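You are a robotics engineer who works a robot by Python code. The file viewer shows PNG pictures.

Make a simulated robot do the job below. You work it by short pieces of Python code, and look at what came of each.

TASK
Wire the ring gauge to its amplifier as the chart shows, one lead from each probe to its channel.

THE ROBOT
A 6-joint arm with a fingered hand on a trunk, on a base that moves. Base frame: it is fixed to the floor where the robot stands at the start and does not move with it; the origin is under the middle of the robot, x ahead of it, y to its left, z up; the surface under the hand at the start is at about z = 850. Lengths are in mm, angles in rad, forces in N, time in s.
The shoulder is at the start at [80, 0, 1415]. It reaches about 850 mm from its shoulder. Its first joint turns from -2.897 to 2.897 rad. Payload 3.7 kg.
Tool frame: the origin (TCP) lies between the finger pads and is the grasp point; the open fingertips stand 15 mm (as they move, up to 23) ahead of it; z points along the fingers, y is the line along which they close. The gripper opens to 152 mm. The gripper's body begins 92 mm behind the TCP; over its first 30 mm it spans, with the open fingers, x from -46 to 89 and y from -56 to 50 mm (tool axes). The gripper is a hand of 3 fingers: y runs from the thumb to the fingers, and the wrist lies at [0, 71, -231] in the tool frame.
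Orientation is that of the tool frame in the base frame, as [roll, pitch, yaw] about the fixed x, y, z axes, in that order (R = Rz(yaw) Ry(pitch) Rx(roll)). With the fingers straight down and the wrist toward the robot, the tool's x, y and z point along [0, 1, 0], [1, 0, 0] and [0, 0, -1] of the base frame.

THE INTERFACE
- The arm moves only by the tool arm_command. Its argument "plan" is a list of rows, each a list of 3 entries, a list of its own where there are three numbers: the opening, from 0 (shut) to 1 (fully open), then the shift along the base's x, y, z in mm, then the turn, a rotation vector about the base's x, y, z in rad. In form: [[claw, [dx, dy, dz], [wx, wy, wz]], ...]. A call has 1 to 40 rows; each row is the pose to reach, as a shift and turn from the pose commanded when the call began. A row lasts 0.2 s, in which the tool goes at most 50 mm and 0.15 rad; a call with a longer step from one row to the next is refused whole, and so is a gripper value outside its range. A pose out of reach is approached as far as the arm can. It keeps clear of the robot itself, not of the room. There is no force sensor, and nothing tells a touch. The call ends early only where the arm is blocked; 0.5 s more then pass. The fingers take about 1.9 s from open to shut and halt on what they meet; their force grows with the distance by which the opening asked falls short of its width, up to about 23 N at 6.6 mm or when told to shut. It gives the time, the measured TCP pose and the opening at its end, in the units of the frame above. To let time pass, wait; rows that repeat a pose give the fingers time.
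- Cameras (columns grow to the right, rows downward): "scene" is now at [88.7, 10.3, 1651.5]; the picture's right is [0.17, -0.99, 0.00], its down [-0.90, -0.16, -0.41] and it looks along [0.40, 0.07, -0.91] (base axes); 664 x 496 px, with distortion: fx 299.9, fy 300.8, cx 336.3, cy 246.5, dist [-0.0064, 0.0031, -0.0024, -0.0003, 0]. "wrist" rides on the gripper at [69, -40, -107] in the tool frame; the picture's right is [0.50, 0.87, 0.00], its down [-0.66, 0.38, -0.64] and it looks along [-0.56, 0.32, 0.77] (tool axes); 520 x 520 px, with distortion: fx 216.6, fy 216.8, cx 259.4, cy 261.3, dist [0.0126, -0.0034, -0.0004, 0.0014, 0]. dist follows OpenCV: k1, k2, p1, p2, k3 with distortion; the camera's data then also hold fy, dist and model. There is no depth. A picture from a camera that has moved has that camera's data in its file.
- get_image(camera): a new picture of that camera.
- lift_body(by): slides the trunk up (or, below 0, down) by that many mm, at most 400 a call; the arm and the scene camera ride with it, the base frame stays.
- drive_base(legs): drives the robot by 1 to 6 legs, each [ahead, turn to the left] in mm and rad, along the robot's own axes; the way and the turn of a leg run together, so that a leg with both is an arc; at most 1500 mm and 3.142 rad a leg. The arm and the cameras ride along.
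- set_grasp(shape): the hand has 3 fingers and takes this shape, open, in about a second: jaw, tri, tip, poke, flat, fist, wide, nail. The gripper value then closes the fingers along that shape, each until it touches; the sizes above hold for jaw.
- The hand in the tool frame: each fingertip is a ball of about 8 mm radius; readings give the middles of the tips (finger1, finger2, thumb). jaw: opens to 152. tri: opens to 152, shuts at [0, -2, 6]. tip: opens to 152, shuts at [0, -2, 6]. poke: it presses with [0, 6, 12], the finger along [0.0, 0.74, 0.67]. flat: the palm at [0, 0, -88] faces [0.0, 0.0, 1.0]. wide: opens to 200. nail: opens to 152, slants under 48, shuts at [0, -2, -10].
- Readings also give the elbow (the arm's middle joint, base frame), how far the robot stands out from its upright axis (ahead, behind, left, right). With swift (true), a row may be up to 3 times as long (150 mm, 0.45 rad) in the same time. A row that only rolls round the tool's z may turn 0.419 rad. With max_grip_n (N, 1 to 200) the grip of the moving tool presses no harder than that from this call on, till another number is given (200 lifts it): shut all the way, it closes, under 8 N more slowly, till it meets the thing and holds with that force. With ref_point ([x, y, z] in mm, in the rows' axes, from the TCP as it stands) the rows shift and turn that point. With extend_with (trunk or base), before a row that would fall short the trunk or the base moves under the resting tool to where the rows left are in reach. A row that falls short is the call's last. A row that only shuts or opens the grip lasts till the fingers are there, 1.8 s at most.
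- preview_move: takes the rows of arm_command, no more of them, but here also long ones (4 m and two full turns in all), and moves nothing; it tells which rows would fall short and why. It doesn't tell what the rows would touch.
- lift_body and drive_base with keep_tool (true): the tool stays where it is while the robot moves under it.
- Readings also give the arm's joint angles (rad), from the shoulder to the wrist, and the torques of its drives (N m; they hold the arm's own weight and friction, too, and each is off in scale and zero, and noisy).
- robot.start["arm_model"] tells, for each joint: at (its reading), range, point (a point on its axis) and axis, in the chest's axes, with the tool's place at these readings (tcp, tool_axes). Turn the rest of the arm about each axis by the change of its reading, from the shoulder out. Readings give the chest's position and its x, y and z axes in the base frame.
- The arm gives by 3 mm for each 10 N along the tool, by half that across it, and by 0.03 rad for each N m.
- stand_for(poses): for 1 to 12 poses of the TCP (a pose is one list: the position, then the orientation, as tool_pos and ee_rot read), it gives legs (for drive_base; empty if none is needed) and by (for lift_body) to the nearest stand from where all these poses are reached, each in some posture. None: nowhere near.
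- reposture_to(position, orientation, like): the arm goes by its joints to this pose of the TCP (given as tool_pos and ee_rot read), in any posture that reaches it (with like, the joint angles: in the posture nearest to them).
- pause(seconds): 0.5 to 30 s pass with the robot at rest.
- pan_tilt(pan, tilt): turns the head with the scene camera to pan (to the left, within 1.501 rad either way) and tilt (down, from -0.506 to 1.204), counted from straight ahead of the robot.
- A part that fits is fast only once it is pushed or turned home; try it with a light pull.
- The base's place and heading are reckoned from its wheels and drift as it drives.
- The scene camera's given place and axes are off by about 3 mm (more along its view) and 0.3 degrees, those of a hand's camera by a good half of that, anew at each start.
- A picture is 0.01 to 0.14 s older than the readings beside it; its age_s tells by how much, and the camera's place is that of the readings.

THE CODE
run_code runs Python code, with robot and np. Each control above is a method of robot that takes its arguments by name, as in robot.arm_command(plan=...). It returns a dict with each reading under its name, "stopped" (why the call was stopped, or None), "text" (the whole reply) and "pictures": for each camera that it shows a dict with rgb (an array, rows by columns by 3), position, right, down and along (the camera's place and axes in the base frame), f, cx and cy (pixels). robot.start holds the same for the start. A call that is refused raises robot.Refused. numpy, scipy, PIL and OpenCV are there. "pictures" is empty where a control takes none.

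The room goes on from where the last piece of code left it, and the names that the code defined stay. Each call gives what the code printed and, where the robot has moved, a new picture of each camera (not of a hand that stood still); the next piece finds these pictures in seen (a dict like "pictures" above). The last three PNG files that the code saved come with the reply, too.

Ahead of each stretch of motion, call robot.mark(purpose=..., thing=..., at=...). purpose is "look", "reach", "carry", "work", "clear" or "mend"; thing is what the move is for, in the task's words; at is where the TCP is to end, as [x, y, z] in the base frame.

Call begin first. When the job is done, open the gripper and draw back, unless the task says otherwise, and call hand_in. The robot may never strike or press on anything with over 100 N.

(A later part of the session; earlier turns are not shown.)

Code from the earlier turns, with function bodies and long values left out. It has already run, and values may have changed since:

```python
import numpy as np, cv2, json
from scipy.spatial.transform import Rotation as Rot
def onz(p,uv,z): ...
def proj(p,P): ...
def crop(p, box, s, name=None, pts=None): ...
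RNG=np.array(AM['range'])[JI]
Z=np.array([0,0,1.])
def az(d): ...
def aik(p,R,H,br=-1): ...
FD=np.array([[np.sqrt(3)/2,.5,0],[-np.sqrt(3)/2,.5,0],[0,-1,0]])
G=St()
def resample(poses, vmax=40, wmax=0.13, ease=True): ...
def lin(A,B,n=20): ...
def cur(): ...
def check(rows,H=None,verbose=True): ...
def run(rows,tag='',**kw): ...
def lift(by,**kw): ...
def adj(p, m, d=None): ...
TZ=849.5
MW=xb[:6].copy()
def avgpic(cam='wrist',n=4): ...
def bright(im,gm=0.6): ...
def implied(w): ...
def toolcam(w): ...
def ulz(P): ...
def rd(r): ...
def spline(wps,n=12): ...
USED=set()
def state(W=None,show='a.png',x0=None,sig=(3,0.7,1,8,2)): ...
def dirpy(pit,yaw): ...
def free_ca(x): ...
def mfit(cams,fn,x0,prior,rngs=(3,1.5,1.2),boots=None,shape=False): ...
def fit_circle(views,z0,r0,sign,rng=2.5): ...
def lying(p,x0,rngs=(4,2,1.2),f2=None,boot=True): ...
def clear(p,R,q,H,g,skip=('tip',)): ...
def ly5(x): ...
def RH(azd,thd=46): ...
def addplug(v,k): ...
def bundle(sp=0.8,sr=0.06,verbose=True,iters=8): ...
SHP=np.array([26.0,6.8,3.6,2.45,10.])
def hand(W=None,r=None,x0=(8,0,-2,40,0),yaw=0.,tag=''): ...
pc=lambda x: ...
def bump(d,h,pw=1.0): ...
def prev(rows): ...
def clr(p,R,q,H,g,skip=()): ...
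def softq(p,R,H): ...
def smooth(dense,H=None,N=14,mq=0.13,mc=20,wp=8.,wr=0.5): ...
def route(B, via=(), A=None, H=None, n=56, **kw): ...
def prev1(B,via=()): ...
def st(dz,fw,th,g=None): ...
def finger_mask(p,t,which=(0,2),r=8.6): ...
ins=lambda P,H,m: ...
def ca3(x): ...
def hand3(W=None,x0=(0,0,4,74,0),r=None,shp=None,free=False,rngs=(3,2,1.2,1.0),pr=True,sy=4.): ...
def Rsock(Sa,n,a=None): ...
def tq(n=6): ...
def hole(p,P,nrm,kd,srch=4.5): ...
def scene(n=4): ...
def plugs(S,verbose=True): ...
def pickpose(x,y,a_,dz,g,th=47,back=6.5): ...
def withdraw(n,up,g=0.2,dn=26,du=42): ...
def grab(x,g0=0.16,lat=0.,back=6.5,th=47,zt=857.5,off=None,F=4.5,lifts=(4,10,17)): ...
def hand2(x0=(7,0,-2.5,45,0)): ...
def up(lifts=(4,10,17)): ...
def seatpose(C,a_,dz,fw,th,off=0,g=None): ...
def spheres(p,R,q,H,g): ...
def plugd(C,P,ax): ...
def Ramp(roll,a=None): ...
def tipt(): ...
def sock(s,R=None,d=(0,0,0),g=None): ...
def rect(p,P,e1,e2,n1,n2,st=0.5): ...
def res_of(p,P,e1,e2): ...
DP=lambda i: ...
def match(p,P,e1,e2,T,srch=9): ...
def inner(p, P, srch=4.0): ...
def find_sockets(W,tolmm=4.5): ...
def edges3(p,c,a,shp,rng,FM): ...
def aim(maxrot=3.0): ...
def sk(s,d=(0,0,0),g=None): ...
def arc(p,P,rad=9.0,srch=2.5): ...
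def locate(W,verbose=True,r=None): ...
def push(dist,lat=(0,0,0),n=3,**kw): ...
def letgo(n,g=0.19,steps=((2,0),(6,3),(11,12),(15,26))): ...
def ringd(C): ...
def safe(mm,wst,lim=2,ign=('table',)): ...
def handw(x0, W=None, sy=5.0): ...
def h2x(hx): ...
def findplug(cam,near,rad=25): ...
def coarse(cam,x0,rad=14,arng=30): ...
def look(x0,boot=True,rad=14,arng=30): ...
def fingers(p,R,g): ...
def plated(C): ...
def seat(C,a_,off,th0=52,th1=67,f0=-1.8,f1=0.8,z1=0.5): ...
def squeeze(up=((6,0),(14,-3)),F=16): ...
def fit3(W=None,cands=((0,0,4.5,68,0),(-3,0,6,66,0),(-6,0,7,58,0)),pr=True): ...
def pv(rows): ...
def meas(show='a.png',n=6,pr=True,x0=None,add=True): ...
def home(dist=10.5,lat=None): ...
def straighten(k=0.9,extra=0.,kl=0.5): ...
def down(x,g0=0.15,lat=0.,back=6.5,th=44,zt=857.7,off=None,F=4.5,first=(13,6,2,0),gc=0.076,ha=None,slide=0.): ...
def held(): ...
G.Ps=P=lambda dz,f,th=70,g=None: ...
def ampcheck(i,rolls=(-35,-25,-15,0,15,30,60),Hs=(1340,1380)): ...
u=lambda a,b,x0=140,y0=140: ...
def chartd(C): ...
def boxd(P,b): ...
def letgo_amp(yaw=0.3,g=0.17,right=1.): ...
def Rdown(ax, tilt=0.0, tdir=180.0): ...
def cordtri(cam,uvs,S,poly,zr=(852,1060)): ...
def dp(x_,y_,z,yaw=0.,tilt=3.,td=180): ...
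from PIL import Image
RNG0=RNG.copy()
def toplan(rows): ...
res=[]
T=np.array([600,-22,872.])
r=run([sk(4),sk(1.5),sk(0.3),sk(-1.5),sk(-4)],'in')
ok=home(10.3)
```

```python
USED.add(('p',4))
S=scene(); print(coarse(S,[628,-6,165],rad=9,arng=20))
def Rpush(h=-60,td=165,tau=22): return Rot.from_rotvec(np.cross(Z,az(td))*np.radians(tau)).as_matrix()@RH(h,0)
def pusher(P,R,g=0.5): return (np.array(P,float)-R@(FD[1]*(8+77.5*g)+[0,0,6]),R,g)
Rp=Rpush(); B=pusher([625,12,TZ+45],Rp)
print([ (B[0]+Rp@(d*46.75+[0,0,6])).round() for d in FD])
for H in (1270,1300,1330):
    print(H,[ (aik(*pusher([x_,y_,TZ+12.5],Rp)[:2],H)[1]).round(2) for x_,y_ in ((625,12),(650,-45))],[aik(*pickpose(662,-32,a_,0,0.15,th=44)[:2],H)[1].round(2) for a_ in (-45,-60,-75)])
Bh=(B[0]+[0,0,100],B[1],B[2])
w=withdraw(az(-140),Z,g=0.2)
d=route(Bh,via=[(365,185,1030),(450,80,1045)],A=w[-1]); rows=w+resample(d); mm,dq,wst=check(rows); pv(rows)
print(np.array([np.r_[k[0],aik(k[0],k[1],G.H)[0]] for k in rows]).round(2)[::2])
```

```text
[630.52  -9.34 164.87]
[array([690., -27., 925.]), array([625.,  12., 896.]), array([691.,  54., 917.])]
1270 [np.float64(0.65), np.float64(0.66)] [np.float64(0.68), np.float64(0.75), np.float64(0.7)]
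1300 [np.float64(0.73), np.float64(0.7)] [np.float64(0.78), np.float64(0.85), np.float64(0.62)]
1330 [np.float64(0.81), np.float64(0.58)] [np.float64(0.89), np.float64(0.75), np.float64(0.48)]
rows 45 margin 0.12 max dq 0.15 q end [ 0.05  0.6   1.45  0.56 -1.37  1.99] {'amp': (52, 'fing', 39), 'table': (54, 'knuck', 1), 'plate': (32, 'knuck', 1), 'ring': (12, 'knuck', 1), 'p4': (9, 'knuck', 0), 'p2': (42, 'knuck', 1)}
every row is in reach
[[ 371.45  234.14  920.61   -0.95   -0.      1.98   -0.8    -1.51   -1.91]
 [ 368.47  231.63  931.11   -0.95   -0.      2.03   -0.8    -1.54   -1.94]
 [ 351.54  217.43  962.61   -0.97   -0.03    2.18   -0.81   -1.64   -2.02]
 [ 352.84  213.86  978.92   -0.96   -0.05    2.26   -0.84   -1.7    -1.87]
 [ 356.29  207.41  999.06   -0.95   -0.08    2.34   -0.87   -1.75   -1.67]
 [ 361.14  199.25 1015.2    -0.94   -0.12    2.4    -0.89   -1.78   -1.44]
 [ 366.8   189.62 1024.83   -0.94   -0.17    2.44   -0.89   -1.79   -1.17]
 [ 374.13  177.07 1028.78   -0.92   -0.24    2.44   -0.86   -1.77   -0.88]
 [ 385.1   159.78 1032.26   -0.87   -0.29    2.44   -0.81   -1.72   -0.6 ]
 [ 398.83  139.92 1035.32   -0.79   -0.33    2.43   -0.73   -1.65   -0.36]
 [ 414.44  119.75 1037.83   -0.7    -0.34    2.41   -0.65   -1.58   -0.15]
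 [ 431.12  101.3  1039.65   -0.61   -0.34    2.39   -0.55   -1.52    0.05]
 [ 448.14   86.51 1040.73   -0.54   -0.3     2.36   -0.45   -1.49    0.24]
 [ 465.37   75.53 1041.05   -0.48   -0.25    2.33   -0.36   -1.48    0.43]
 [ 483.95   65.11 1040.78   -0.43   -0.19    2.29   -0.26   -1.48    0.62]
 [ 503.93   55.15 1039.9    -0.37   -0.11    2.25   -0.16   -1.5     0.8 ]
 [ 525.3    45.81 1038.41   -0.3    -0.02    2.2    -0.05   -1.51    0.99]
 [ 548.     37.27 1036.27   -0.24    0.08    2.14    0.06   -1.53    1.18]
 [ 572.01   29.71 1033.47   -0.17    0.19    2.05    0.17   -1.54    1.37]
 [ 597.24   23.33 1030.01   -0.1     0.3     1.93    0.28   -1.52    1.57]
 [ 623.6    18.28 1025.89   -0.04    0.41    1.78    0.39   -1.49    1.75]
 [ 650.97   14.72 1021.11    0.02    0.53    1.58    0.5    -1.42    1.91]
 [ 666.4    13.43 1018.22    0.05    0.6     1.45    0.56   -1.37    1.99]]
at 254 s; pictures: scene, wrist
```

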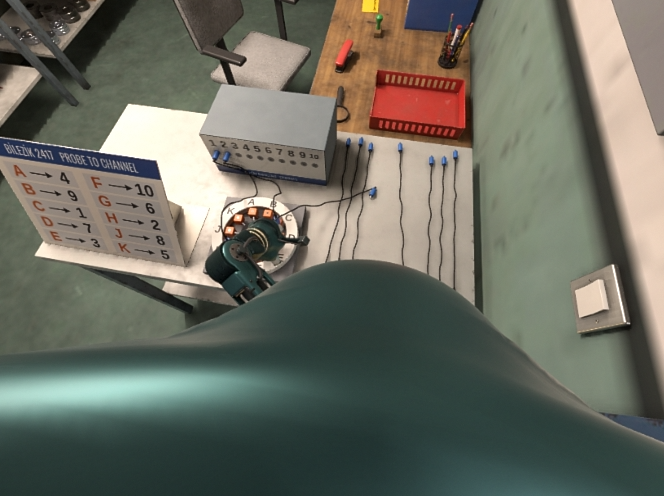

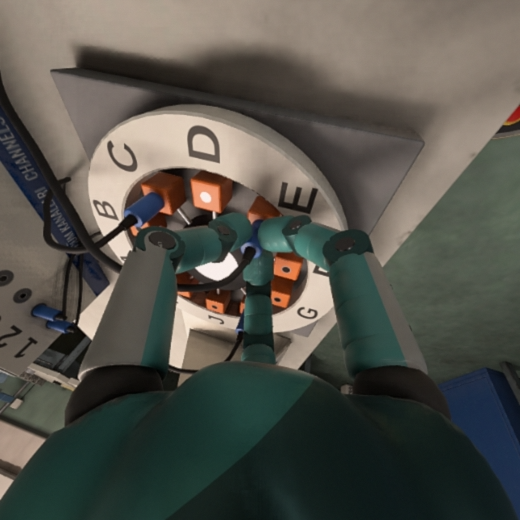

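```python
Rp=Rpush(-55,165,22)
for H in (1360,1397):
    print(H,[ (aik(*pusher([x_,y_,TZ+12.5],Rp)[:2],H)[1]).round(2) for x_,y_ in ((625,12),(650,-45))],[aik(*pickpose(662,-32,a_,0,0.15,th=44)[:2],H)[1].round(2) for a_ in (-45,-60,-75)])
B=pusher([626,8,TZ+40],Rp); Bh=(B[0]+[0,0,50],B[1],B[2])
w=withdraw(az(-140),Z,g=0.2); w.append((w[-1][0]+az(-140)*12+Z*30,w[-1][1],0.2))
RNG[1,0]=-0.42; d=route(Bh,via=[(365,180,1040),(460,75,1050)],A=w[-1]); RNG[:]=RNG0
r2=resample(d,wmax=0.145); rows=w+r2; mm,dq,wst=check(rows); safe(mm,wst,ign=('table','p4'))
if pv(rows):
    robot.mark(purpose='clear',thing='plug in probe E',at=[float(v) for v in w[-1][0]]); r=run(w,'let go')
    robot.mark(purpose='reach',thing='other plug of the lead from probe E',at=[float(v) for v in B[0]]); r=run(r2,'over')
    lift(-50); W=avgpic(); Image.fromarray(bright(crop(W,(100,100,420,420),3),0.7)).save('w.png'); S=scene(); crop(S,(170,80,480,300),4,'s.png')
```

```text
1360 [np.float64(0.68), np.float64(0.41)] [np.float64(0.78), np.float64(0.6), np.float64(0.33)]
1397 [np.float64(0.49), np.float64(0.23)] [np.float64(0.56), np.float64(0.39), np.float64(0.13)]
rows 42 margin 0.11 max dq 0.16 q end [ 0.06  0.58  1.29  0.6  -1.27  1.81] {'amp': (44, 'fing', 37), 'table': (54, 'knuck', 1), 'plate': (32, 'knuck', 1), 'ring': (12, 'knuck', 1), 'p4': (9, 'knuck', 0), 'p2': (42, 'knuck', 1)}
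every row is in reach
let go t 256.9 pos [341.8 208.3 990.2] err [-0.55 -1.41 -2.41] rot err [-0.02 -0.05  0.14] gap 31.5 H 1397.0 q [-0.99 -0.02  2.29 -0.83 -1.73 -2.1 ]
over t 264.6 pos [666.4  13.5 961.7] err [-0.91  0.02 -1.06] rot err [ 0.14  0.11 -0.15] gap 75.3 H 1397.1 q [ 0.06  0.58  1.28  0.6  -1.27  1.8 ]
lift None [ 0.09 -0.28 -0.26] 1351.3 [ 0.06  0.57  1.27  0.61 -1.26  1.79]
at 266 s; pictures: scene, wrist, w.png, s.png
```

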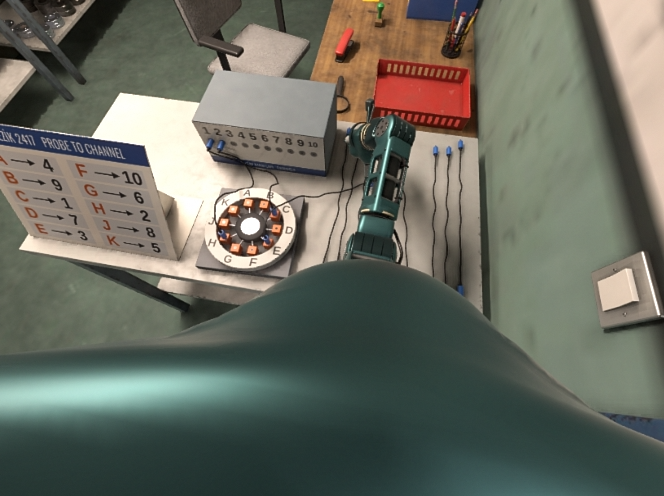

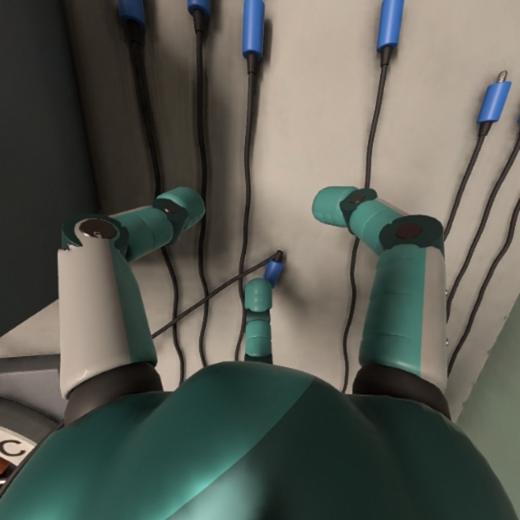

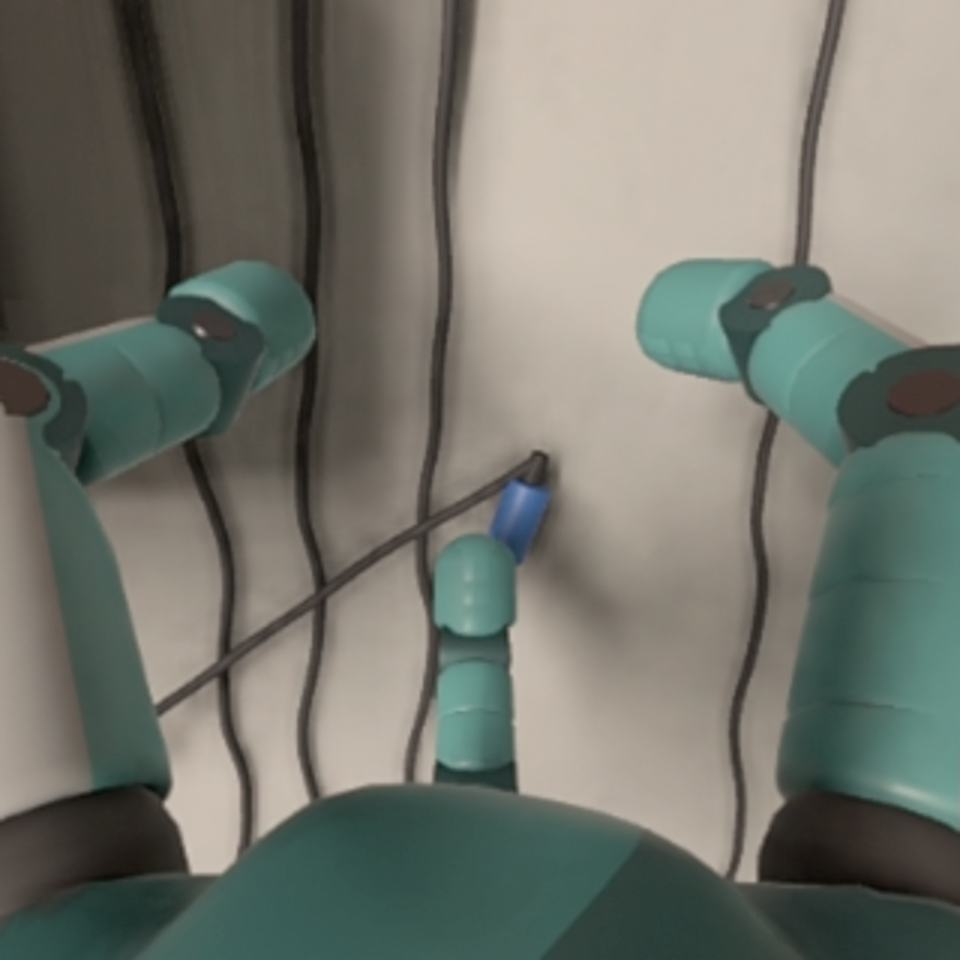

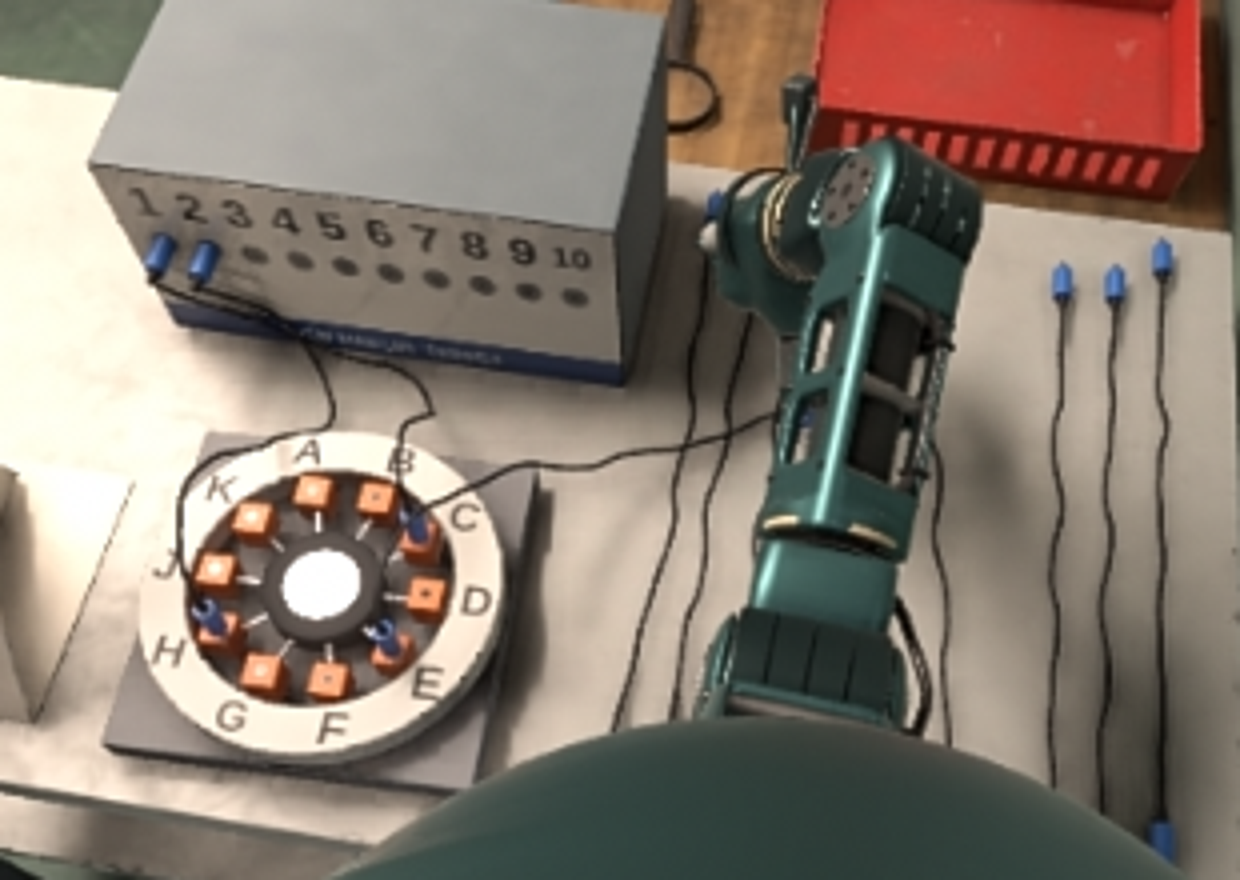

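```python
cam=adj(W,MW); pt,Rt=implied(W); print(pt-G.p)
f=lambda u,v:(100+(u+.5)/3-.5,100+(v+.5)/3-.5)
for n_,uv,z in (('boot end',(540,455),6.8),('body rear',(530,482),9),('own cord',(480,497),4),('own',(425,527),6),('own',(320,597),6),('lead3',(425,560),2),('lead3',(431,610),2),('lead3',(432,680),2),('lead5',(760,560),2),('lead5',(770,430),2),('lead5',(805,230),2)):
    print(n_,onz(cam,f(*uv),TZ+z).round(1))
print(coarse(cam,[630,-9,165],rad=6,arng=15)); t=np.array(G.r['fingertips']); print(pt+t@Rt.T)
```

```text
[-1.22  0.33 -0.15]
boot end [646.8 -14.4 857.5]
body rear [638.8 -11.6 859.7]
own cord [631.8   2.7 854.7]
own [622.3  19.7 856.7]
own [598.1  51.9 856.7]
lead3 [609.1  19.  852.7]
lead3 [590.7  16.3 852.7]
lead3 [563.2  14.9 852.7]
lead5 [609.4 -97.4 852.7]
lead5 [655.7 -90.7 852.7]
lead5 [715.6 -88.  852.7]
[623.89  -7.75 160.1 ]
[[692.24 -23.51 920.56]
 [626.24   8.1  891.6 ]
 [687.53  54.87 910.24]]
at 266 s; pictures: none, as the robot has not moved
```

```python
V=np.array([646.8,-14.4,TZ+9.8])
path=[V+az(136)*38+Z*18,V+az(136)*38+Z*6,V+az(136)*38]+[V+az(a_)*r_ for a_,r_ in ((148,34),(165,32),(185,31),(205,31),(225,32))]
rows=[pusher(P_,Rp) for P_ in path]; mm,dq,wst=check(rows); safe(mm,wst)
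robot.mark(purpose='mend',thing='other plug of the lead from probe E: turn it so that it can be picked',at=[float(v) for v in rows[-1][0]])
r=run(rows,'swing'); W=avgpic(); Image.fromarray(bright(crop(W,(160,180,360,380),4),0.7)).save('w.png')
pt,Rt=implied(W); print(pt+np.array(G.r['fingertips'])@Rt.T)
```

```text
rows 8 margin 0.68 max dq 0.04 q end [ 0.15  0.57  1.16  0.68 -1.22  1.65] {'amp': (50, 'fing', 0), 'table': (6, 'knuck', 2)}
swing t 267.7 pos [663.4 -30.5 881. ] err [-2.08  1.04 -1.56] rot err [0.05 0.16 0.03] gap 75.4 H 1351.4 q [ 0.15  0.57  1.16  0.68 -1.22  1.64]
[[688.93 -68.71 889.43]
 [621.03 -36.7  859.54]
 [684.17   9.69 879.31]]
at 268 s; pictures: scene, wrist, w.png
```

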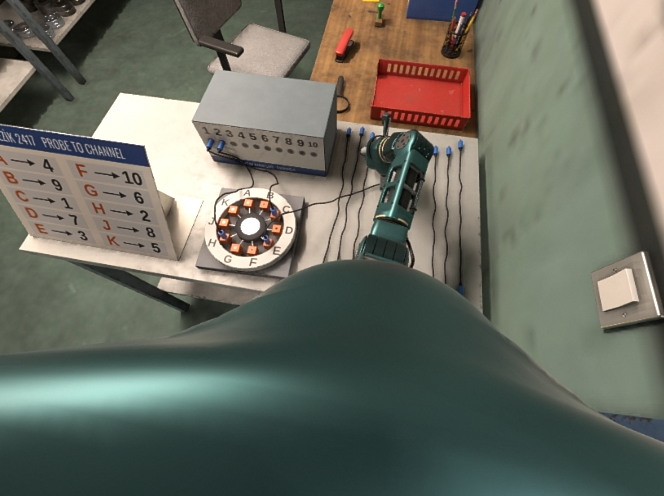

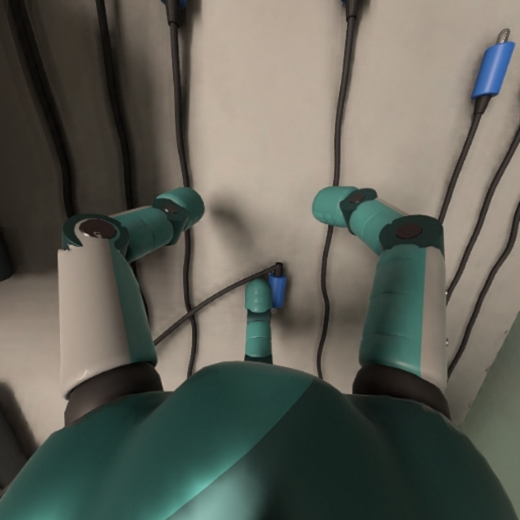

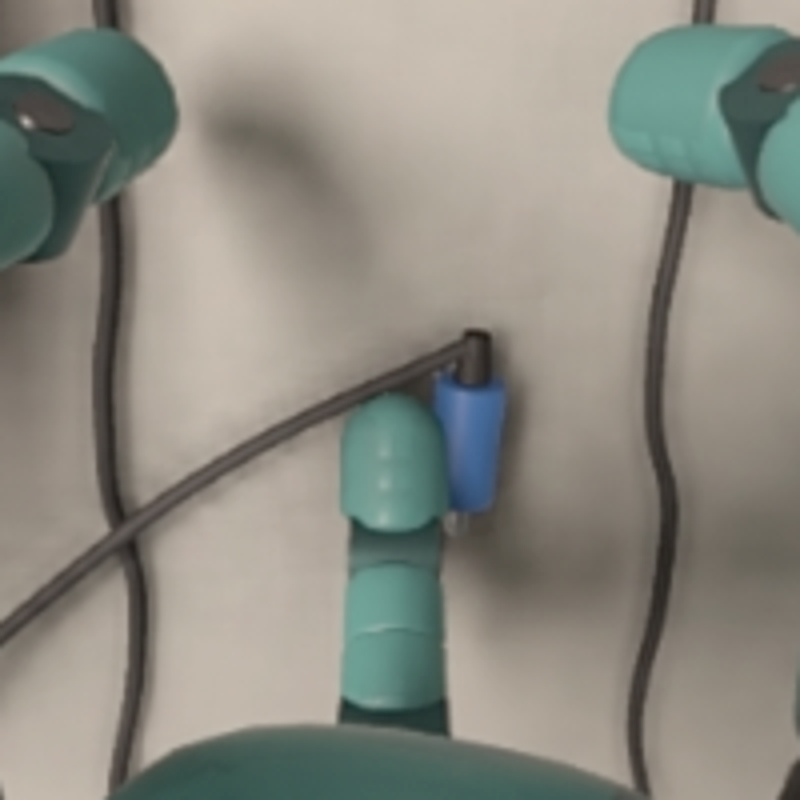

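```python
cam=adj(W,MW); f=lambda u,v:(160+(u+.5)/4-.5,180+(v+.5)/4-.5)
for n_,uv,z in (('boot end',(477,335),8),('pin tip',(455,530),6.8),('own',(400,378),5),('own',(300,425),5),('own',(125,530),6)):
    print(n_,onz(cam,f(*uv),TZ+z).round(1))
xc=coarse(cam,[618,-52,178],rad=8,arng=15); print(xc); x,e,E,im=lying(cam,xc,rngs=(2.5,1.5,1.2),f2=None); print(x,e); Image.fromarray(im).save('a.png')
```

```text
boot end [643.2 -51.8 858.7]
pin tip [599.1 -51.6 857.5]
own [632.8 -37.9 855.7]
own [622.5 -18.5 855.7]
own [599.7  15.7 856.7]
[619.37 -51.43 178.36]
[620.16 -51.89 179.81] 0.3947325222198482
at 268 s; pictures: a.png
```

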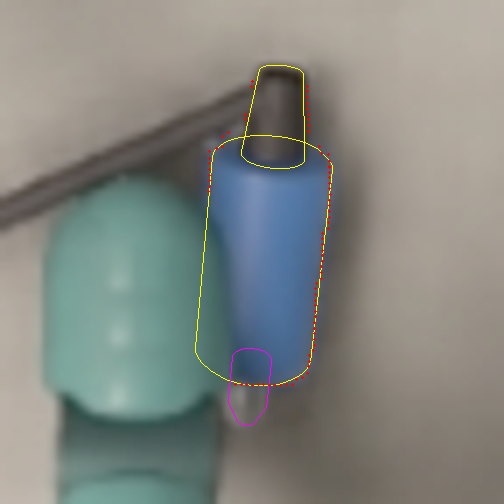

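```python
Rv=RH(-60,0); T0=np.array([620.2-15.2,-51.9,TZ+14.3])
p0,R0,g0=cur()
B=(T0+[1.5,0,19],Rv,0.15)
d=spline([cur(),(p0+[-1,2,17],R0,0.48),((p0+B[0])/2+[0,0,12],lin(cur(),B,2)[1][1],0.3),B]); rows=resample(d,vmax=25); mm,dq,wst=check(rows); safe(mm,wst)
print([round(min((p+R@(d_*(8+77.5*g)+[0,0,6]))[2] for d_ in FD)-TZ,1) for p,R,g in rows])
r=run(rows,'over'); r=robot.pause(seconds=0.5) if r['finger_gap']>30 else r
x,im=look([620.2,-51.9,180],rad=5,arng=10); Image.fromarray(im).save('a.png'); print(G.pt+np.array(r['fingertips'])@implied(G.W)[1].T)
```

```text
rows 6 margin 0.50 max dq 0.08 q end [ 0.23  0.67  1.06  0.66 -1.51  1.9 ] {'table': (17, 'knuck', 0)}
[np.float64(21.0), np.float64(29.8), np.float64(32.4), np.float64(32.6), np.float64(29.5), np.float64(27.3)]
over t 269.5 pos [606.1 -52.3 883.5] err [-0.4  -0.4  -0.54] rot err [-0.03 -0.12  0.21] gap 30.9 H 1351.4 q [ 0.23  0.67  1.06  0.66 -1.51  1.9 ]
  coarse [616.85 -38.41 177.76] lying [621.18 -39.2  180.58] res 0.74 n 99 implied-cmd [-2.06 -0.08  1.26]
[[610.64 -61.88 882.71]
 [590.31 -51.71 881.18]
 [612.35 -38.42 881.1 ]]
at 270 s; pictures: scene, wrist, a.png
```

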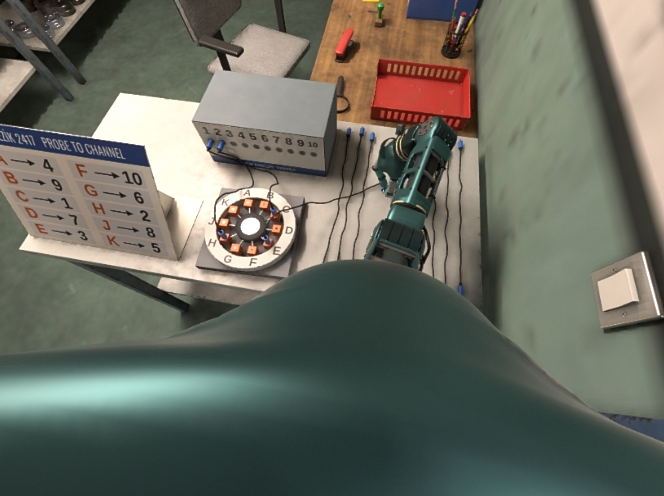

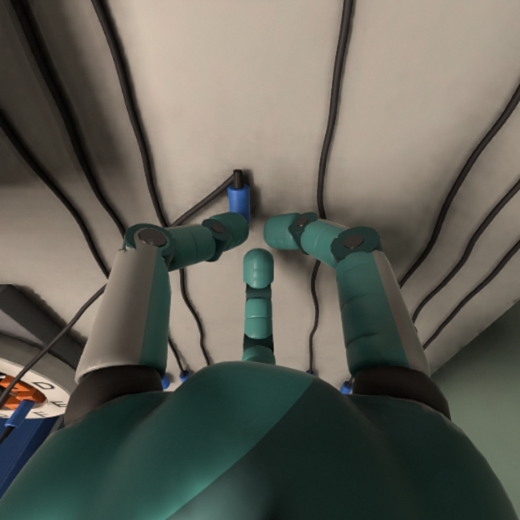

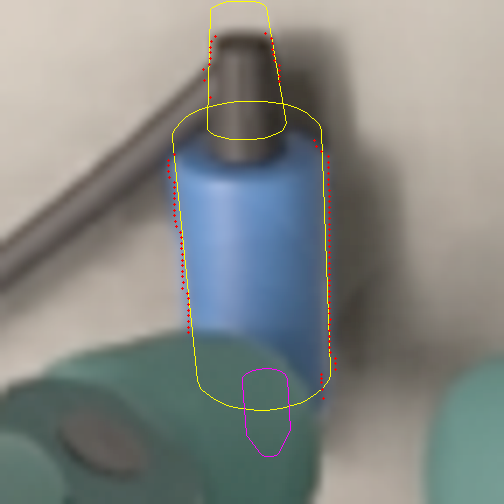

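```python
print(r['finger_gap'],ulz(r['fingertips']),G.g,[round(k[2],3) for k in rows])
cam=adj(G.W,MW)
x,e,E,im=lying(cam,[618,-38.8,180],rngs=(2,1.5,1.2),f2=proj(toolcam(G.W),FD[1]*15+[0,0,6])); print(x,e); Image.fromarray(im).save('a.png'); print(SHP)
```

```text
23.0 [[ 11.67  -0.39   2.6 ]
 [ -7.34  12.09   4.1 ]
 [ -7.76 -13.65   4.2 ]] 0.15 [np.float64(0.49), np.float64(0.416), np.float64(0.33), np.float64(0.248), np.float64(0.181), np.float64(0.15)]
[618.88 -39.08 179.53] 0.7164374751800866
[26.    6.8   3.6   2.45 10.  ]
at 270 s; pictures: a.png
```

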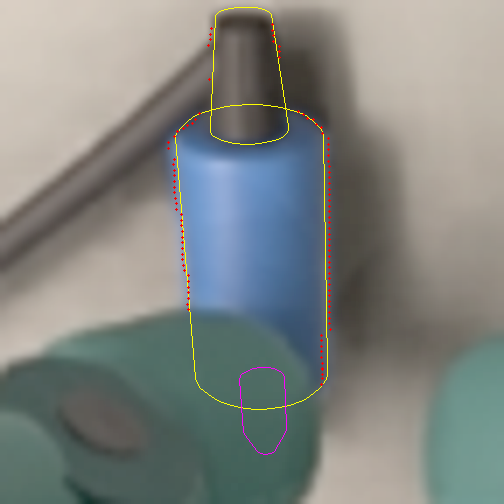

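```python
x,im=look([618,-39,180],rad=4,arng=8); Image.fromarray(im).save('a.png'); Image.fromarray(bright(crop(G.W,(170,140,330,300),5),0.7)).save('w.png')
g_=robot.get_image(camera='wrist'); print(g_['text'][:600])
```

```text
coarse [617.22 -38.42 177.86] lying [621.3  -39.22 180.83] res 0.66 n 99 implied-cmd [-2.06 -0.08  1.26]
taken
at 270 s; pictures: a.png, w.png
```

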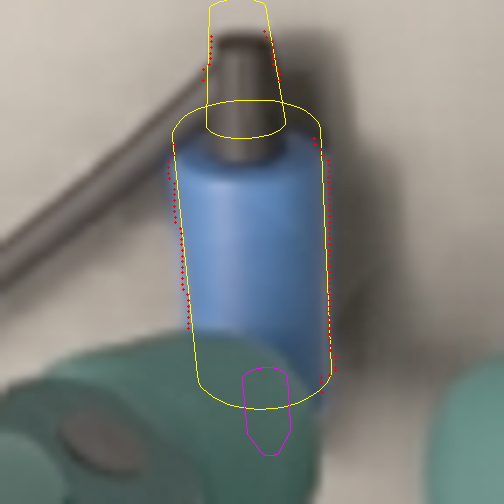

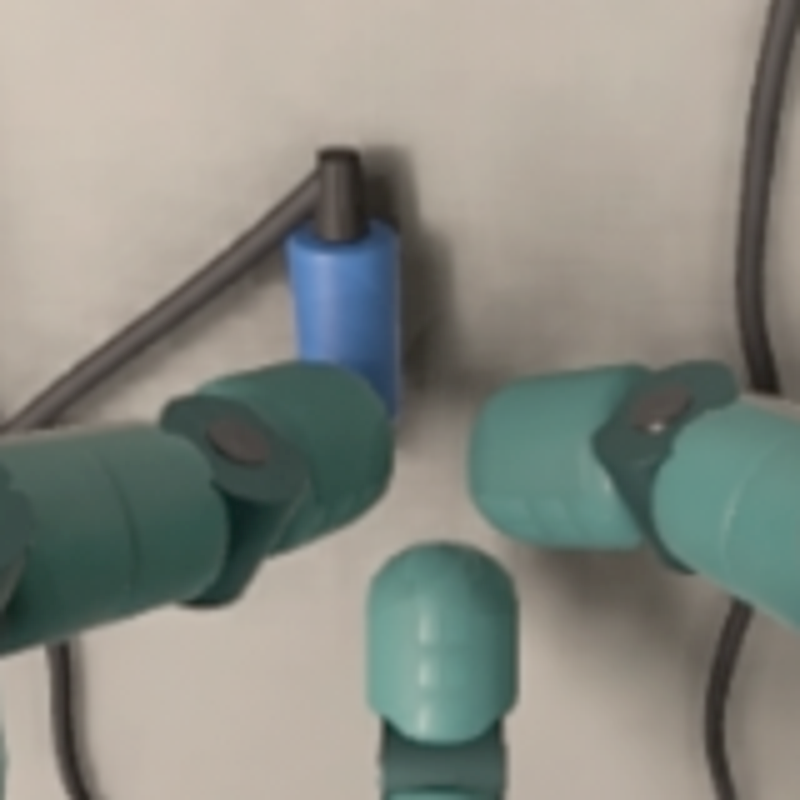

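```python
off=np.array([-1.7,-0.1,0.3]); T0=np.array([602.6,-39.0,TZ+14.3])-off
rows=[(T0+[1,-4,18],Rv,0.21),(T0+[0,0,14],Rv,0.21),(T0+[0,0,7],Rv,0.21),(T0+[0,0,2],Rv,0.2),(T0,Rv,0.19)]
r=run(rows+[(T0,Rv,0.08)]*3,'pinch',max_grip_n=4.5); rd(r)
if r['finger_gap']>17.5: r=robot.pause(seconds=0.7); G.r=r; rd(r)
W=avgpic(); Image.fromarray(bright(crop(W,(170,140,330,300),5),0.7)).save('w.png')
```

```text
pinch t 272.5 pos [603.2 -38.4 865.4] err [-1.1   0.5   0.66] rot err [-0.1  -0.47  0.21] gap 16.3 H 1351.4 q [ 0.2   0.65  1.03  0.66 -1.45  1.88]
   tips [[15.2, 0.5, 6.0], [-5.8, 10.6, 3.8], [-7.3, -13.9, 5.7]] pinch 24.6 gap 16.3 tq [1.09, 10.81, 1.81, 3.15, 0.49, 0.08, 0.28]
at 273 s; pictures: scene, wrist, w.png
```

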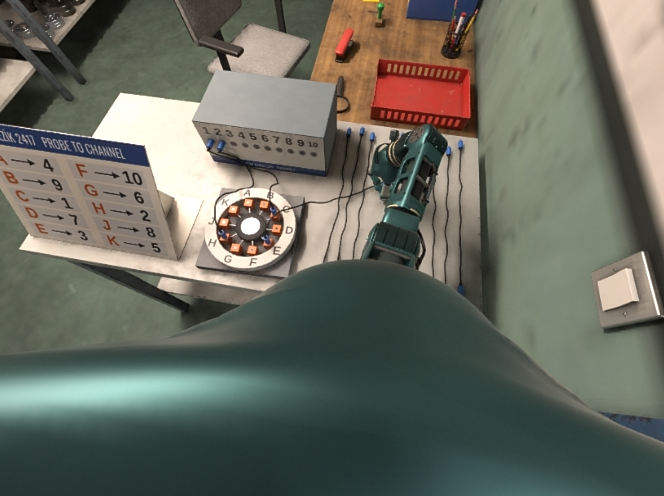

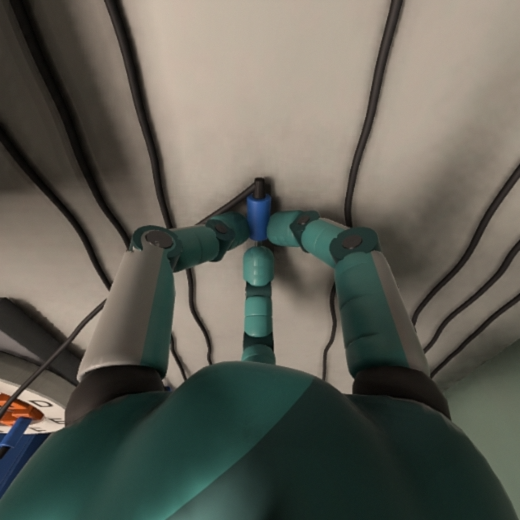

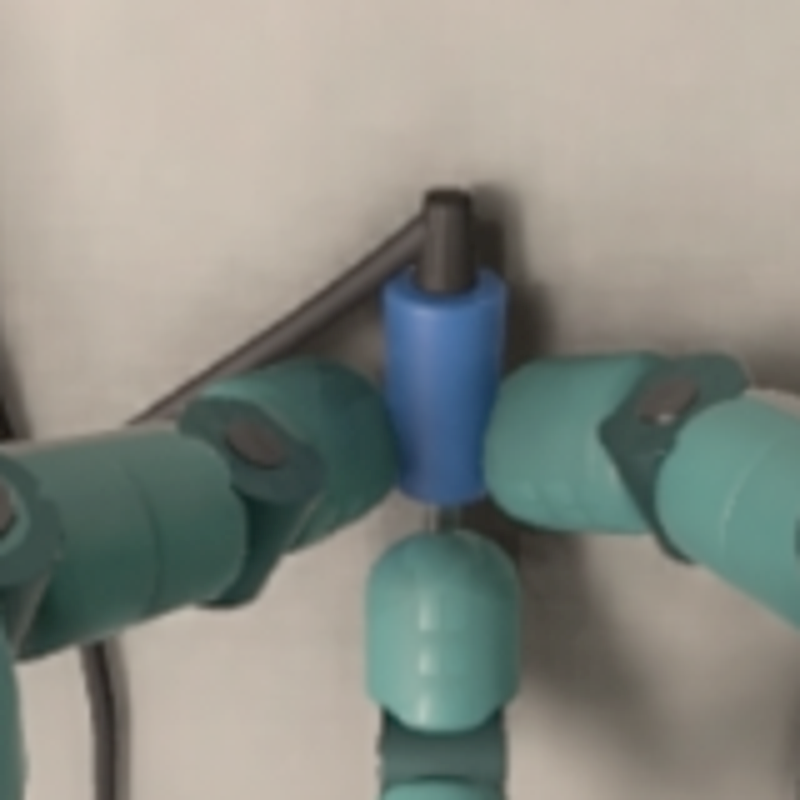

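```python
p0,R0,g0=cur(); T1=np.array([533,-55,p0[2]]); N=40
d=[(p0+(T1-p0)*min(1,t*1.15)+Z*2.5*min(1,t*8,(1-t)*8),Rot.from_rotvec([0,0,np.radians(135)*t]).as_matrix()@R0,g0) for t in np.linspace(0,1,N+1)]
rows=resample(d,wmax=0.145); mm,dq,wst=check(rows); safe(mm,wst)
if pv(rows):
    R1=rows[-1][1]; robot.mark(purpose='mend',thing='other plug of the lead from probe E: turn it so that it can be picked',at=[float(v) for v in T1])
    r=run(rows,'turn'); rd(r); W=avgpic(); Image.fromarray(bright(crop(W,(130,100,390,360),3),0.7)).save('w.png')
```

```text
rows 18 margin -0.26 max dq 0.16 q end [ 0.07  0.76  0.82 -0.27 -2.23 -0.43] {'table': (6, 'knuck', 17)}
Traceback (most recent call last):
  File "code218", line 3, in <module>
    rows=resample(d,wmax=0.145); mm,dq,wst=check(rows); safe(mm,wst)
                                                        ~~~~^^^^^^^^
  File "code132", line 5, in safe
    if mm<0.02 or bad: raise RuntimeError(('unsafe',mm,bad))
                       ^^^^^^^^^^^^^^^^^^^^^^^^^^^^^^^^^^^^^
RuntimeError: ('unsafe', np.float64(-0.2551330442432782), {})
at 273 s; pictures: none, as the robot has not moved
```

```python
Mt=-7.75*FD[1]+[0,0,6]; M0=p0+R0@Mt; M1=np.array([528,-48,M0[2]])
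def tp(t,tl=24,dz=0.,g=g0):
    yaw=135*t; R=Rot.from_rotvec(np.cross(Z,az(yaw))*np.radians(tl)*t*t).as_matrix()@Rot.from_rotvec([0,0,np.radians(yaw)]).as_matrix()@R0
    return (M0+(M1-M0)*min(1,t*1.15)+Z*(2.5*min(1,t*8,(1-t)*8)+dz)-R@Mt,R,g)
rows=resample([tp(t) for t in np.linspace(0,1,41)],wmax=0.145); mm,dq,wst=check(rows); safe(mm,wst)
if pv(rows):
    robot.mark(purpose='mend',thing='other plug of the lead from probe E: turn it so that it can be picked',at=[float(v) for v in rows[-1][0]])
    r=run(rows,'turn'); rd(r); W=avgpic(); Image.fromarray(bright(crop(W,(130,100,390,360),3),0.7)).save('w.png')
```

```text
rows 18 margin -0.28 max dq 0.16 q end [-0.08  0.48  1.32 -0.48 -2.21 -0.27] {'table': (4, 'knuck', 17)}
Traceback (most recent call last):
  File "code219", line 5, in <module>
    rows=resample([tp(t) for t in np.linspace(0,1,41)],wmax=0.145); mm,dq,wst=check(rows); safe(mm,wst)
                                                                                           ~~~~^^^^^^^^
  File "code132", line 5, in safe
    if mm<0.02 or bad: raise RuntimeError(('unsafe',mm,bad))
                       ^^^^^^^^^^^^^^^^^^^^^^^^^^^^^^^^^^^^^
RuntimeError: ('unsafe', np.float64(-0.27847701421522375), {})
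at 273 s; pictures: none, as the robot has not moved
```

```python
def tp(t,Y=120,tl=0,ro=0,dz=0.,g=g0,M1=M1):
    yaw=Y*t; R=Rot.from_rotvec((np.cross(Z,az(yaw))*np.radians(tl)+az(yaw)*np.radians(ro))*t*t).as_matrix()@Rot.from_rotvec([0,0,np.radians(yaw)]).as_matrix()@R0
    return (M0+(M1-M0)*min(1,t*1.15)+Z*(2.5*min(1,t*8,(1-t)*8)+13.4*abs(np.sin(np.radians(ro*t*t)))+dz)-R@Mt,R,g)
for x1 in (528,580):
 for Y in (105,120,135):
  for tl in (0,15,30):
    print(x1,Y,tl,[(ro,round(float(aik(*tp(1,Y,tl,ro,M1=np.array([x1,-45,M0[2]]))[:2],G.H)[1]),2)) for ro in (-25,-15,0,15)])
```

```text
528 105 0 [(-25, -0.2), (-15, -0.27), (0, -0.26), (15, -0.34)]
528 105 15 [(-25, -0.14), (-15, -0.24), (0, -0.27), (15, -0.17)]
528 105 30 [(-25, -0.05), (-15, -0.16), (0, -0.23), (15, -0.11)]
528 120 0 [(-25, -0.22), (-15, -0.28), (0, -0.25), (15, -0.3)]
528 120 15 [(-25, -0.14), (-15, -0.23), (0, -0.28), (15, -0.03)]
528 120 30 [(-25, -0.01), (-15, -0.12), (0, -0.22), (15, -0.19)]
528 135 0 [(-25, -0.2), (-15, -0.24), (0, -0.23), (15, -0.21)]
528 135 15 [(-25, -0.11), (-15, -0.19), (0, -0.24), (15, -0.21)]
528 135 30 [(-25, 0.05), (-15, -0.06), (0, -0.16), (15, -0.21)]
580 105 0 [(-25, -0.08), (-15, -0.1), (0, -0.22), (15, -0.81)]
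580 105 15 [(-25, -0.04), (-15, -0.1), (0, -0.02), (15, -0.64)]
580 105 30 [(-25, 0.04), (-15, -0.04), (0, 0.06), (15, -0.57)]
580 120 0 [(-25, -0.08), (-15, -0.09), (0, -0.24), (15, -0.77)]
580 120 15 [(-25, -0.04), (-15, -0.1), (0, -0.02), (15, -0.5)]
580 120 30 [(-25, 0.07), (-15, -0.02), (0, -0.05), (15, -0.33)]
580 135 0 [(-25, -0.04), (-15, -0.03), (0, -0.22), (15, -0.68)]
580 135 15 [(-25, -0.01), (-15, -0.06), (0, -0.05), (15, -0.31)]
580 135 30 [(-25, 0.12), (-15, 0.03), (0, -0.04), (15, -0.04)]
at 273 s; pictures: none, as the robot has not moved
```

```python
res=[]
for H in (G.H,1400):
 for x1 in (500,530,545,560,575,590,605):
  for Y in (105,120):
   for tl in (0,10,20,30,38):
    for ro in (-10,0,8):
      m=min(aik(*tp(t,Y,tl,ro,M1=np.array([x1,-45,M0[2]]))[:2],H)[1] for t in np.linspace(0,1,11)); res.append((round(float(m),2),round(H),x1,Y,tl,ro))
res.sort(reverse=True)
for H in (round(G.H),1400): print([r_ for r_ in res if r_[1]==H][:14])
```

```text
[(0.01, 1351, 590, 105, 0, -10), (-0.03, 1351, 590, 120, 0, -10), (-0.04, 1351, 575, 105, 38, -10), (-0.04, 1351, 560, 105, 0, 0), (-0.04, 1351, 545, 105, 20, 8), (-0.05, 1351, 590, 105, 20, -10), (-0.05, 1351, 590, 105, 10, -10), (-0.06, 1351, 590, 120, 20, -10), (-0.06, 1351, 590, 120, 10, -10), (-0.06, 1351, 560, 120, 0, 0), (-0.06, 1351, 545, 120, 10, 8), (-0.07, 1351, 605, 105, 0, -10), (-0.07, 1351, 590, 105, 30, -10), (-0.07, 1351, 575, 105, 30, -10)]
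[(0.06, 1400, 560, 105, 0, -10), (-0.0, 1400, 530, 105, 0, 0), (-0.02, 1400, 560, 105, 10, -10), (-0.02, 1400, 545, 120, 0, -10), (-0.02, 1400, 545, 105, 30, -10), (-0.02, 1400, 545, 105, 20, -10), (-0.02, 1400, 530, 105, 38, -10), (-0.03, 1400, 545, 105, 0, -10), (-0.03, 1400, 530, 120, 38, -10), (-0.04, 1400, 545, 120, 20, -10), (-0.04, 1400, 545, 105, 10, -10), (-0.04, 1400, 530, 120, 0, 0), (-0.04, 1400, 530, 105, 10, 0), (-0.05, 1400, 545, 120, 10, -10)]
at 273 s; pictures: none, as the robot has not moved
```

```python
res=[]
for x1 in (545,560,575,590,605):
  for Y in (95,105):
   for tl in (-8,0,10,20):
    for ro in (-22,-16,-10):
      m=min(aik(*tp(t,Y,tl,ro,M1=np.array([x1,-48,M0[2]]))[:2],G.H)[1] for t in np.linspace(0,1,11)); res.append((round(float(m),2),x1,Y,tl,ro))
res.sort(reverse=True); print(res[:16])
for x1 in (575,590,605):
  for a_ in (-70,-80,-90):
    P_=pickpose(x1,-40,a_,0,0.15,th=44); q,m=aik(P_[0],P_[1],G.H); print(x1,a_,round(m,2),q[-1].round(2),{k:v for k,v in clear(P_[0],P_[1],q,G.H,0.15).items() if v[0]<30})
```

```text
[(0.06, 605, 95, -8, -16), (0.04, 590, 95, -8, -10), (0.03, 605, 95, 20, -22), (0.02, 605, 105, 0, -16), (0.02, 605, 105, -8, -22), (0.02, 605, 95, -8, -22), (0.01, 605, 105, 20, -22), (0.01, 605, 95, 10, -22), (0.01, 605, 95, 0, -16), (0.01, 590, 105, 0, -10), (-0.0, 605, 95, 20, -16), (0.0, 605, 95, 10, -16), (0.0, 605, 95, 0, -22), (-0.01, 605, 105, 10, -16), (-0.01, 605, 105, 10, -22), (-0.01, 605, 105, 0, -22)]
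575 -70 0.77 2.24 {'table': (0, 'knuck')}
575 -80 0.54 2.46 {'table': (0, 'knuck')}
575 -90 0.33 2.67 {'table': (0, 'knuck')}
590 -70 0.77 2.23 {'table': (0, 'knuck')}
590 -80 0.54 2.46 {'table': (0, 'knuck')}
590 -90 0.32 2.68 {'table': (0, 'knuck')}
605 -70 0.77 2.23 {'table': (0, 'knuck')}
605 -80 0.53 2.47 {'table': (0, 'knuck')}
605 -90 0.31 2.7 {'amp': (29, 'flange'), 'table': (0, 'knuck')}
at 273 s; pictures: none, as the robot has not moved
```

```python
def tp(t,Y=110,th=25,td=225,x1=590,y1=-48,dz=0.,g=g0):
    R=Rot.from_rotvec(np.cross(Z,az(td))*np.radians(th)*t**1.3).as_matrix()@Rot.from_rotvec([0,0,np.radians(Y*t)]).as_matrix()@R0
    low=min((R@(d_*15.5+[0,0,6]-Mt))[2] for d_ in FD); M=M0+(np.array([x1,y1,M0[2]])-M0)*min(1,t*1.15)
    return (M+Z*(2*min(1,t*8,(1-t)*8)-low+dz)-R@Mt,R,g)
res=[]
for x1 in (560,590,615,640):
  for Y in (100,110,120):
   for th in (15,25,35):
    for td in (180,200,220,240):
      m=min(aik(*tp(t,Y,th,td,x1)[:2],G.H)[1] for t in np.linspace(0,1,11)); P_=tp(1,Y,th,td,x1); res.append((round(float(m),2),x1,Y,th,td,round(float((P_[0]+P_[1]@Mt-M0)[2]),1)))
res.sort(reverse=True); print(res[:30])
```

```text
[(0.17, 640, 100, 35, 200, 7.6), (0.17, 640, 100, 35, 180, 7.6), (0.16, 640, 110, 35, 200, 7.7), (0.15, 640, 110, 35, 180, 7.2), (0.15, 640, 100, 25, 180, 5.6), (0.13, 640, 120, 35, 200, 7.6), (0.13, 640, 120, 35, 180, 6.7), (0.11, 640, 110, 25, 180, 5.3), (0.1, 615, 110, 35, 220, 7.2), (0.1, 615, 100, 35, 220, 6.7), (0.09, 615, 100, 35, 180, 7.6), (0.09, 615, 100, 15, 180, 3.4), (0.08, 615, 120, 35, 220, 7.6), (0.08, 615, 100, 35, 200, 7.6), (0.07, 640, 120, 25, 180, 4.9), (0.06, 615, 110, 35, 200, 7.7), (0.06, 615, 110, 35, 180, 7.2), (0.05, 615, 120, 35, 200, 7.6), (0.05, 615, 110, 15, 180, 3.3), (0.05, 615, 100, 25, 200, 5.6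), (0.04, 615, 120, 35, 180, 6.7), (0.04, 615, 120, 25, 200, 5.6), (0.04, 615, 110, 25, 200, 5.7), (0.04, 615, 100, 25, 180, 5.6), (0.03, 615, 110, 25, 180, 5.3), (0.03, 590, 100, 35, 180, 7.6), (0.02, 615, 120, 25, 180, 4.9), (0.02, 590, 110, 15, 220, 3.3), (0.02, 590, 100, 15, 220, 3.0), (-0.0, 640, 100, 25, 200, 5.6)]
at 273 s; pictures: none, as the robot has not moved
```

```python
kw=dict(Y=115,th=33,td=190,x1=636,y1=-50)
rows=resample([tp(t,**kw) for t in np.linspace(0,1,41)],wmax=0.145); rel=[tp(1,g=0.18,**kw),tp(1,g=0.18,dz=8,**kw),tp(1,g=0.18,dz=20,**kw)]
mm,dq,wst=check(rows+rel); safe(mm,wst); assert wst['table'][0]>=1
B=pickpose(633,-43,-65,24,0.15,th=44); r2=resample(route(B,via=[(rel[-1][0]+B[0])/2+[0,0,8]],A=rel[-1]),wmax=0.145); mm,dq,wst=check(r2); safe(mm,wst)
if pv(rows+rel+r2):
    robot.mark(purpose='mend',thing='other plug of the lead from probe E: turn it so that it can be picked',at=[float(v) for v in rows[-1][0]])
    r=run(rows+rel,'turn'); rd(r); W=avgpic(); Image.fromarray(bright(crop(W,(130,100,390,360),3),0.7)).save('w.png')
```

```text
rows 19 margin 0.07 max dq 0.15 q end [ 0.18  0.66  1.12  0.13 -1.93 -0.1 ] {'table': (-2, 'knuck', 16)}
Traceback (most recent call last):
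  File "code224", line 3, in <module>
    mm,dq,wst=check(rows+rel); safe(mm,wst); assert wst['table'][0]>=1
                                                    ^^^^^^^^^^^^^^^^^^
AssertionError
at 273 s; pictures: none, as the robot has not moved
```

```python
rows=resample([tp(t,dz=3*t*t,**kw) for t in np.linspace(0,1,41)],wmax=0.145); rel=[tp(1,g=0.17,dz=3,**kw),tp(1,g=0.17,dz=9,**kw),tp(1,g=0.17,dz=20,**kw)]
mm,dq,wst=check(rows+rel); safe(mm,wst); assert wst['table'][0]>=1
if pv(rows+rel):
    robot.mark(purpose='mend',thing='other plug of the lead from probe E: turn it so that it can be picked',at=[float(v) for v in rows[-1][0]])
    r=run(rows+rel,'turn'); rd(r); W=avgpic(); Image.fromarray(bright(crop(W,(130,100,390,360),3),0.7)).save('w.png')
    print(coarse(adj(W,MW),[633,-43,-65],rad=21,arng=40))
```

```text
rows 19 margin 0.07 max dq 0.15 q end [ 0.18  0.66  1.12  0.13 -1.93 -0.1 ] {'table': (1, 'knuck', 16)}
every row is in reach
turn t 277.3 pos [635.4 -57.9 891.5] err [-0.34 -0.25 -0.43] rot err [-0.03 -0.13 -0.04] gap 27.1 H 1351.4 q [ 0.18  0.65  1.13  0.13 -1.93 -0.1 ]
   tips [[20.4, 0.3, 5.7], [-9.6, 18.2, 5.9], [-10.4, -18.1, 5.5]] pinch 36.3 gap 27.1 tq [0.46, 12.69, 2.06, 4.02, 0.41, 0.17, 0.15]
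[641.36 -42.32 -68.33]
at 277 s; pictures: scene, wrist, w.png
```

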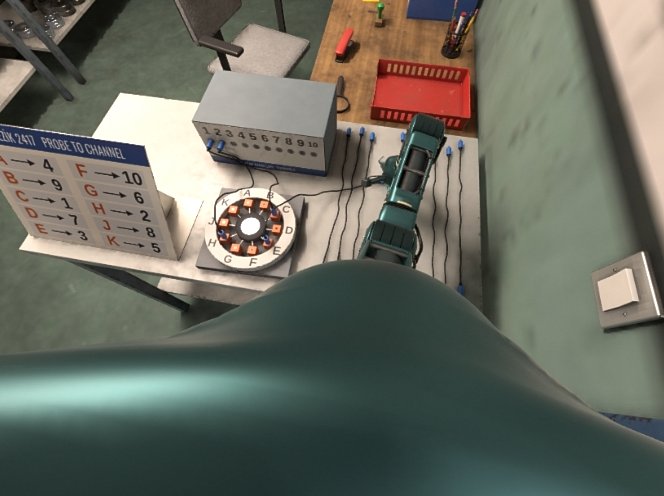

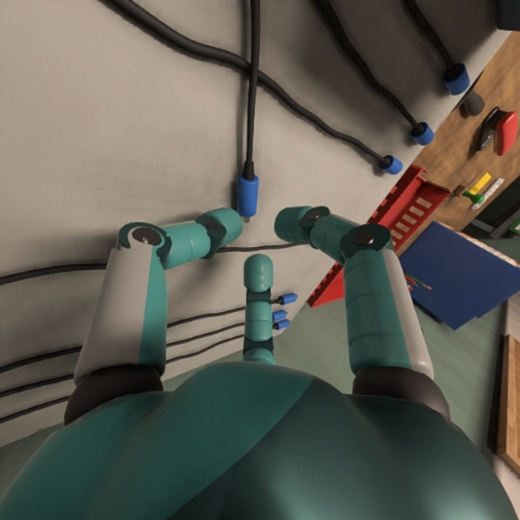

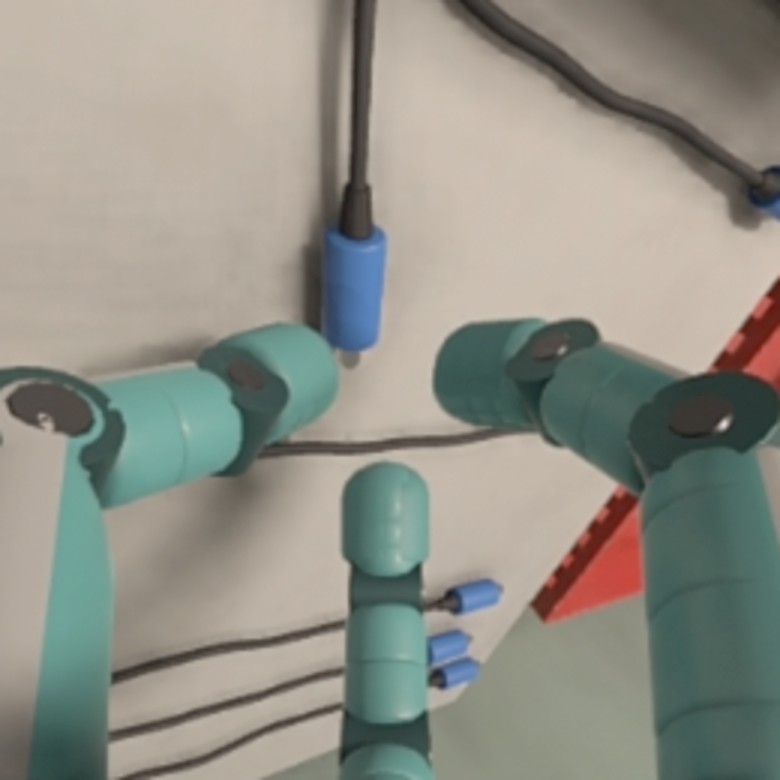

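```python
x,im=look([641.4,-42.3,-68],rad=4,arng=8)
B=pickpose(x[0]+1.5,x[1],x[2]+2,13,0.15,th=44,back=7.5)
robot.mark(purpose='reach',thing='other plug of the lead from probe E',at=[float(v) for v in B[0]-[0,0,13]])
r2=resample(route(B,via=[(G.p+B[0])/2+[0,0,10]],mc=14),wmax=0.145); mm,dq,wst=check(r2); safe(mm,wst); assert wst['table'][0]>=10
r=run(r2,'over'); rd(r); x,im=look(x,rad=4,arng=8); Image.fromarray(im).save('a.png')
```

```text
coarse [641.55 -42.51 -68.87] lying [640.94 -41.81 -68.99] res 0.42 n 137 implied-cmd [-0.01 -1.15  0.24]
rows 16 margin 0.09 max dq 0.16 q end [-0.14  0.49  1.23 -0.17 -1.06  2.15] {'amp': (33, 'cam', 8), 'table': (13, 'knuck', 14)}
over t 280.8 pos [639.  -36.5 880.5] err [-1.19  0.01 -0.44] rot err [ 0.08  0.32 -0.01] gap 24.5 H 1351.4 q [-0.14  0.49  1.23 -0.17 -1.06  2.15]
   tips [[20.4, 0.3, 5.7], [-9.6, 18.2, 5.9], [-9.8, -18.1, 6.2]] pinch 36.4 gap 24.5 tq [1.18, 12.05, 2.15, 4.33, -0.14, 0.98, 0.15]
  coarse [640.27 -40.48 -69.22] lying [639.91 -40.32 -67.44] res 0.21 n 101 implied-cmd [-1.17  0.45 -0.17]
at 281 s; pictures: scene, wrist, a.png
```

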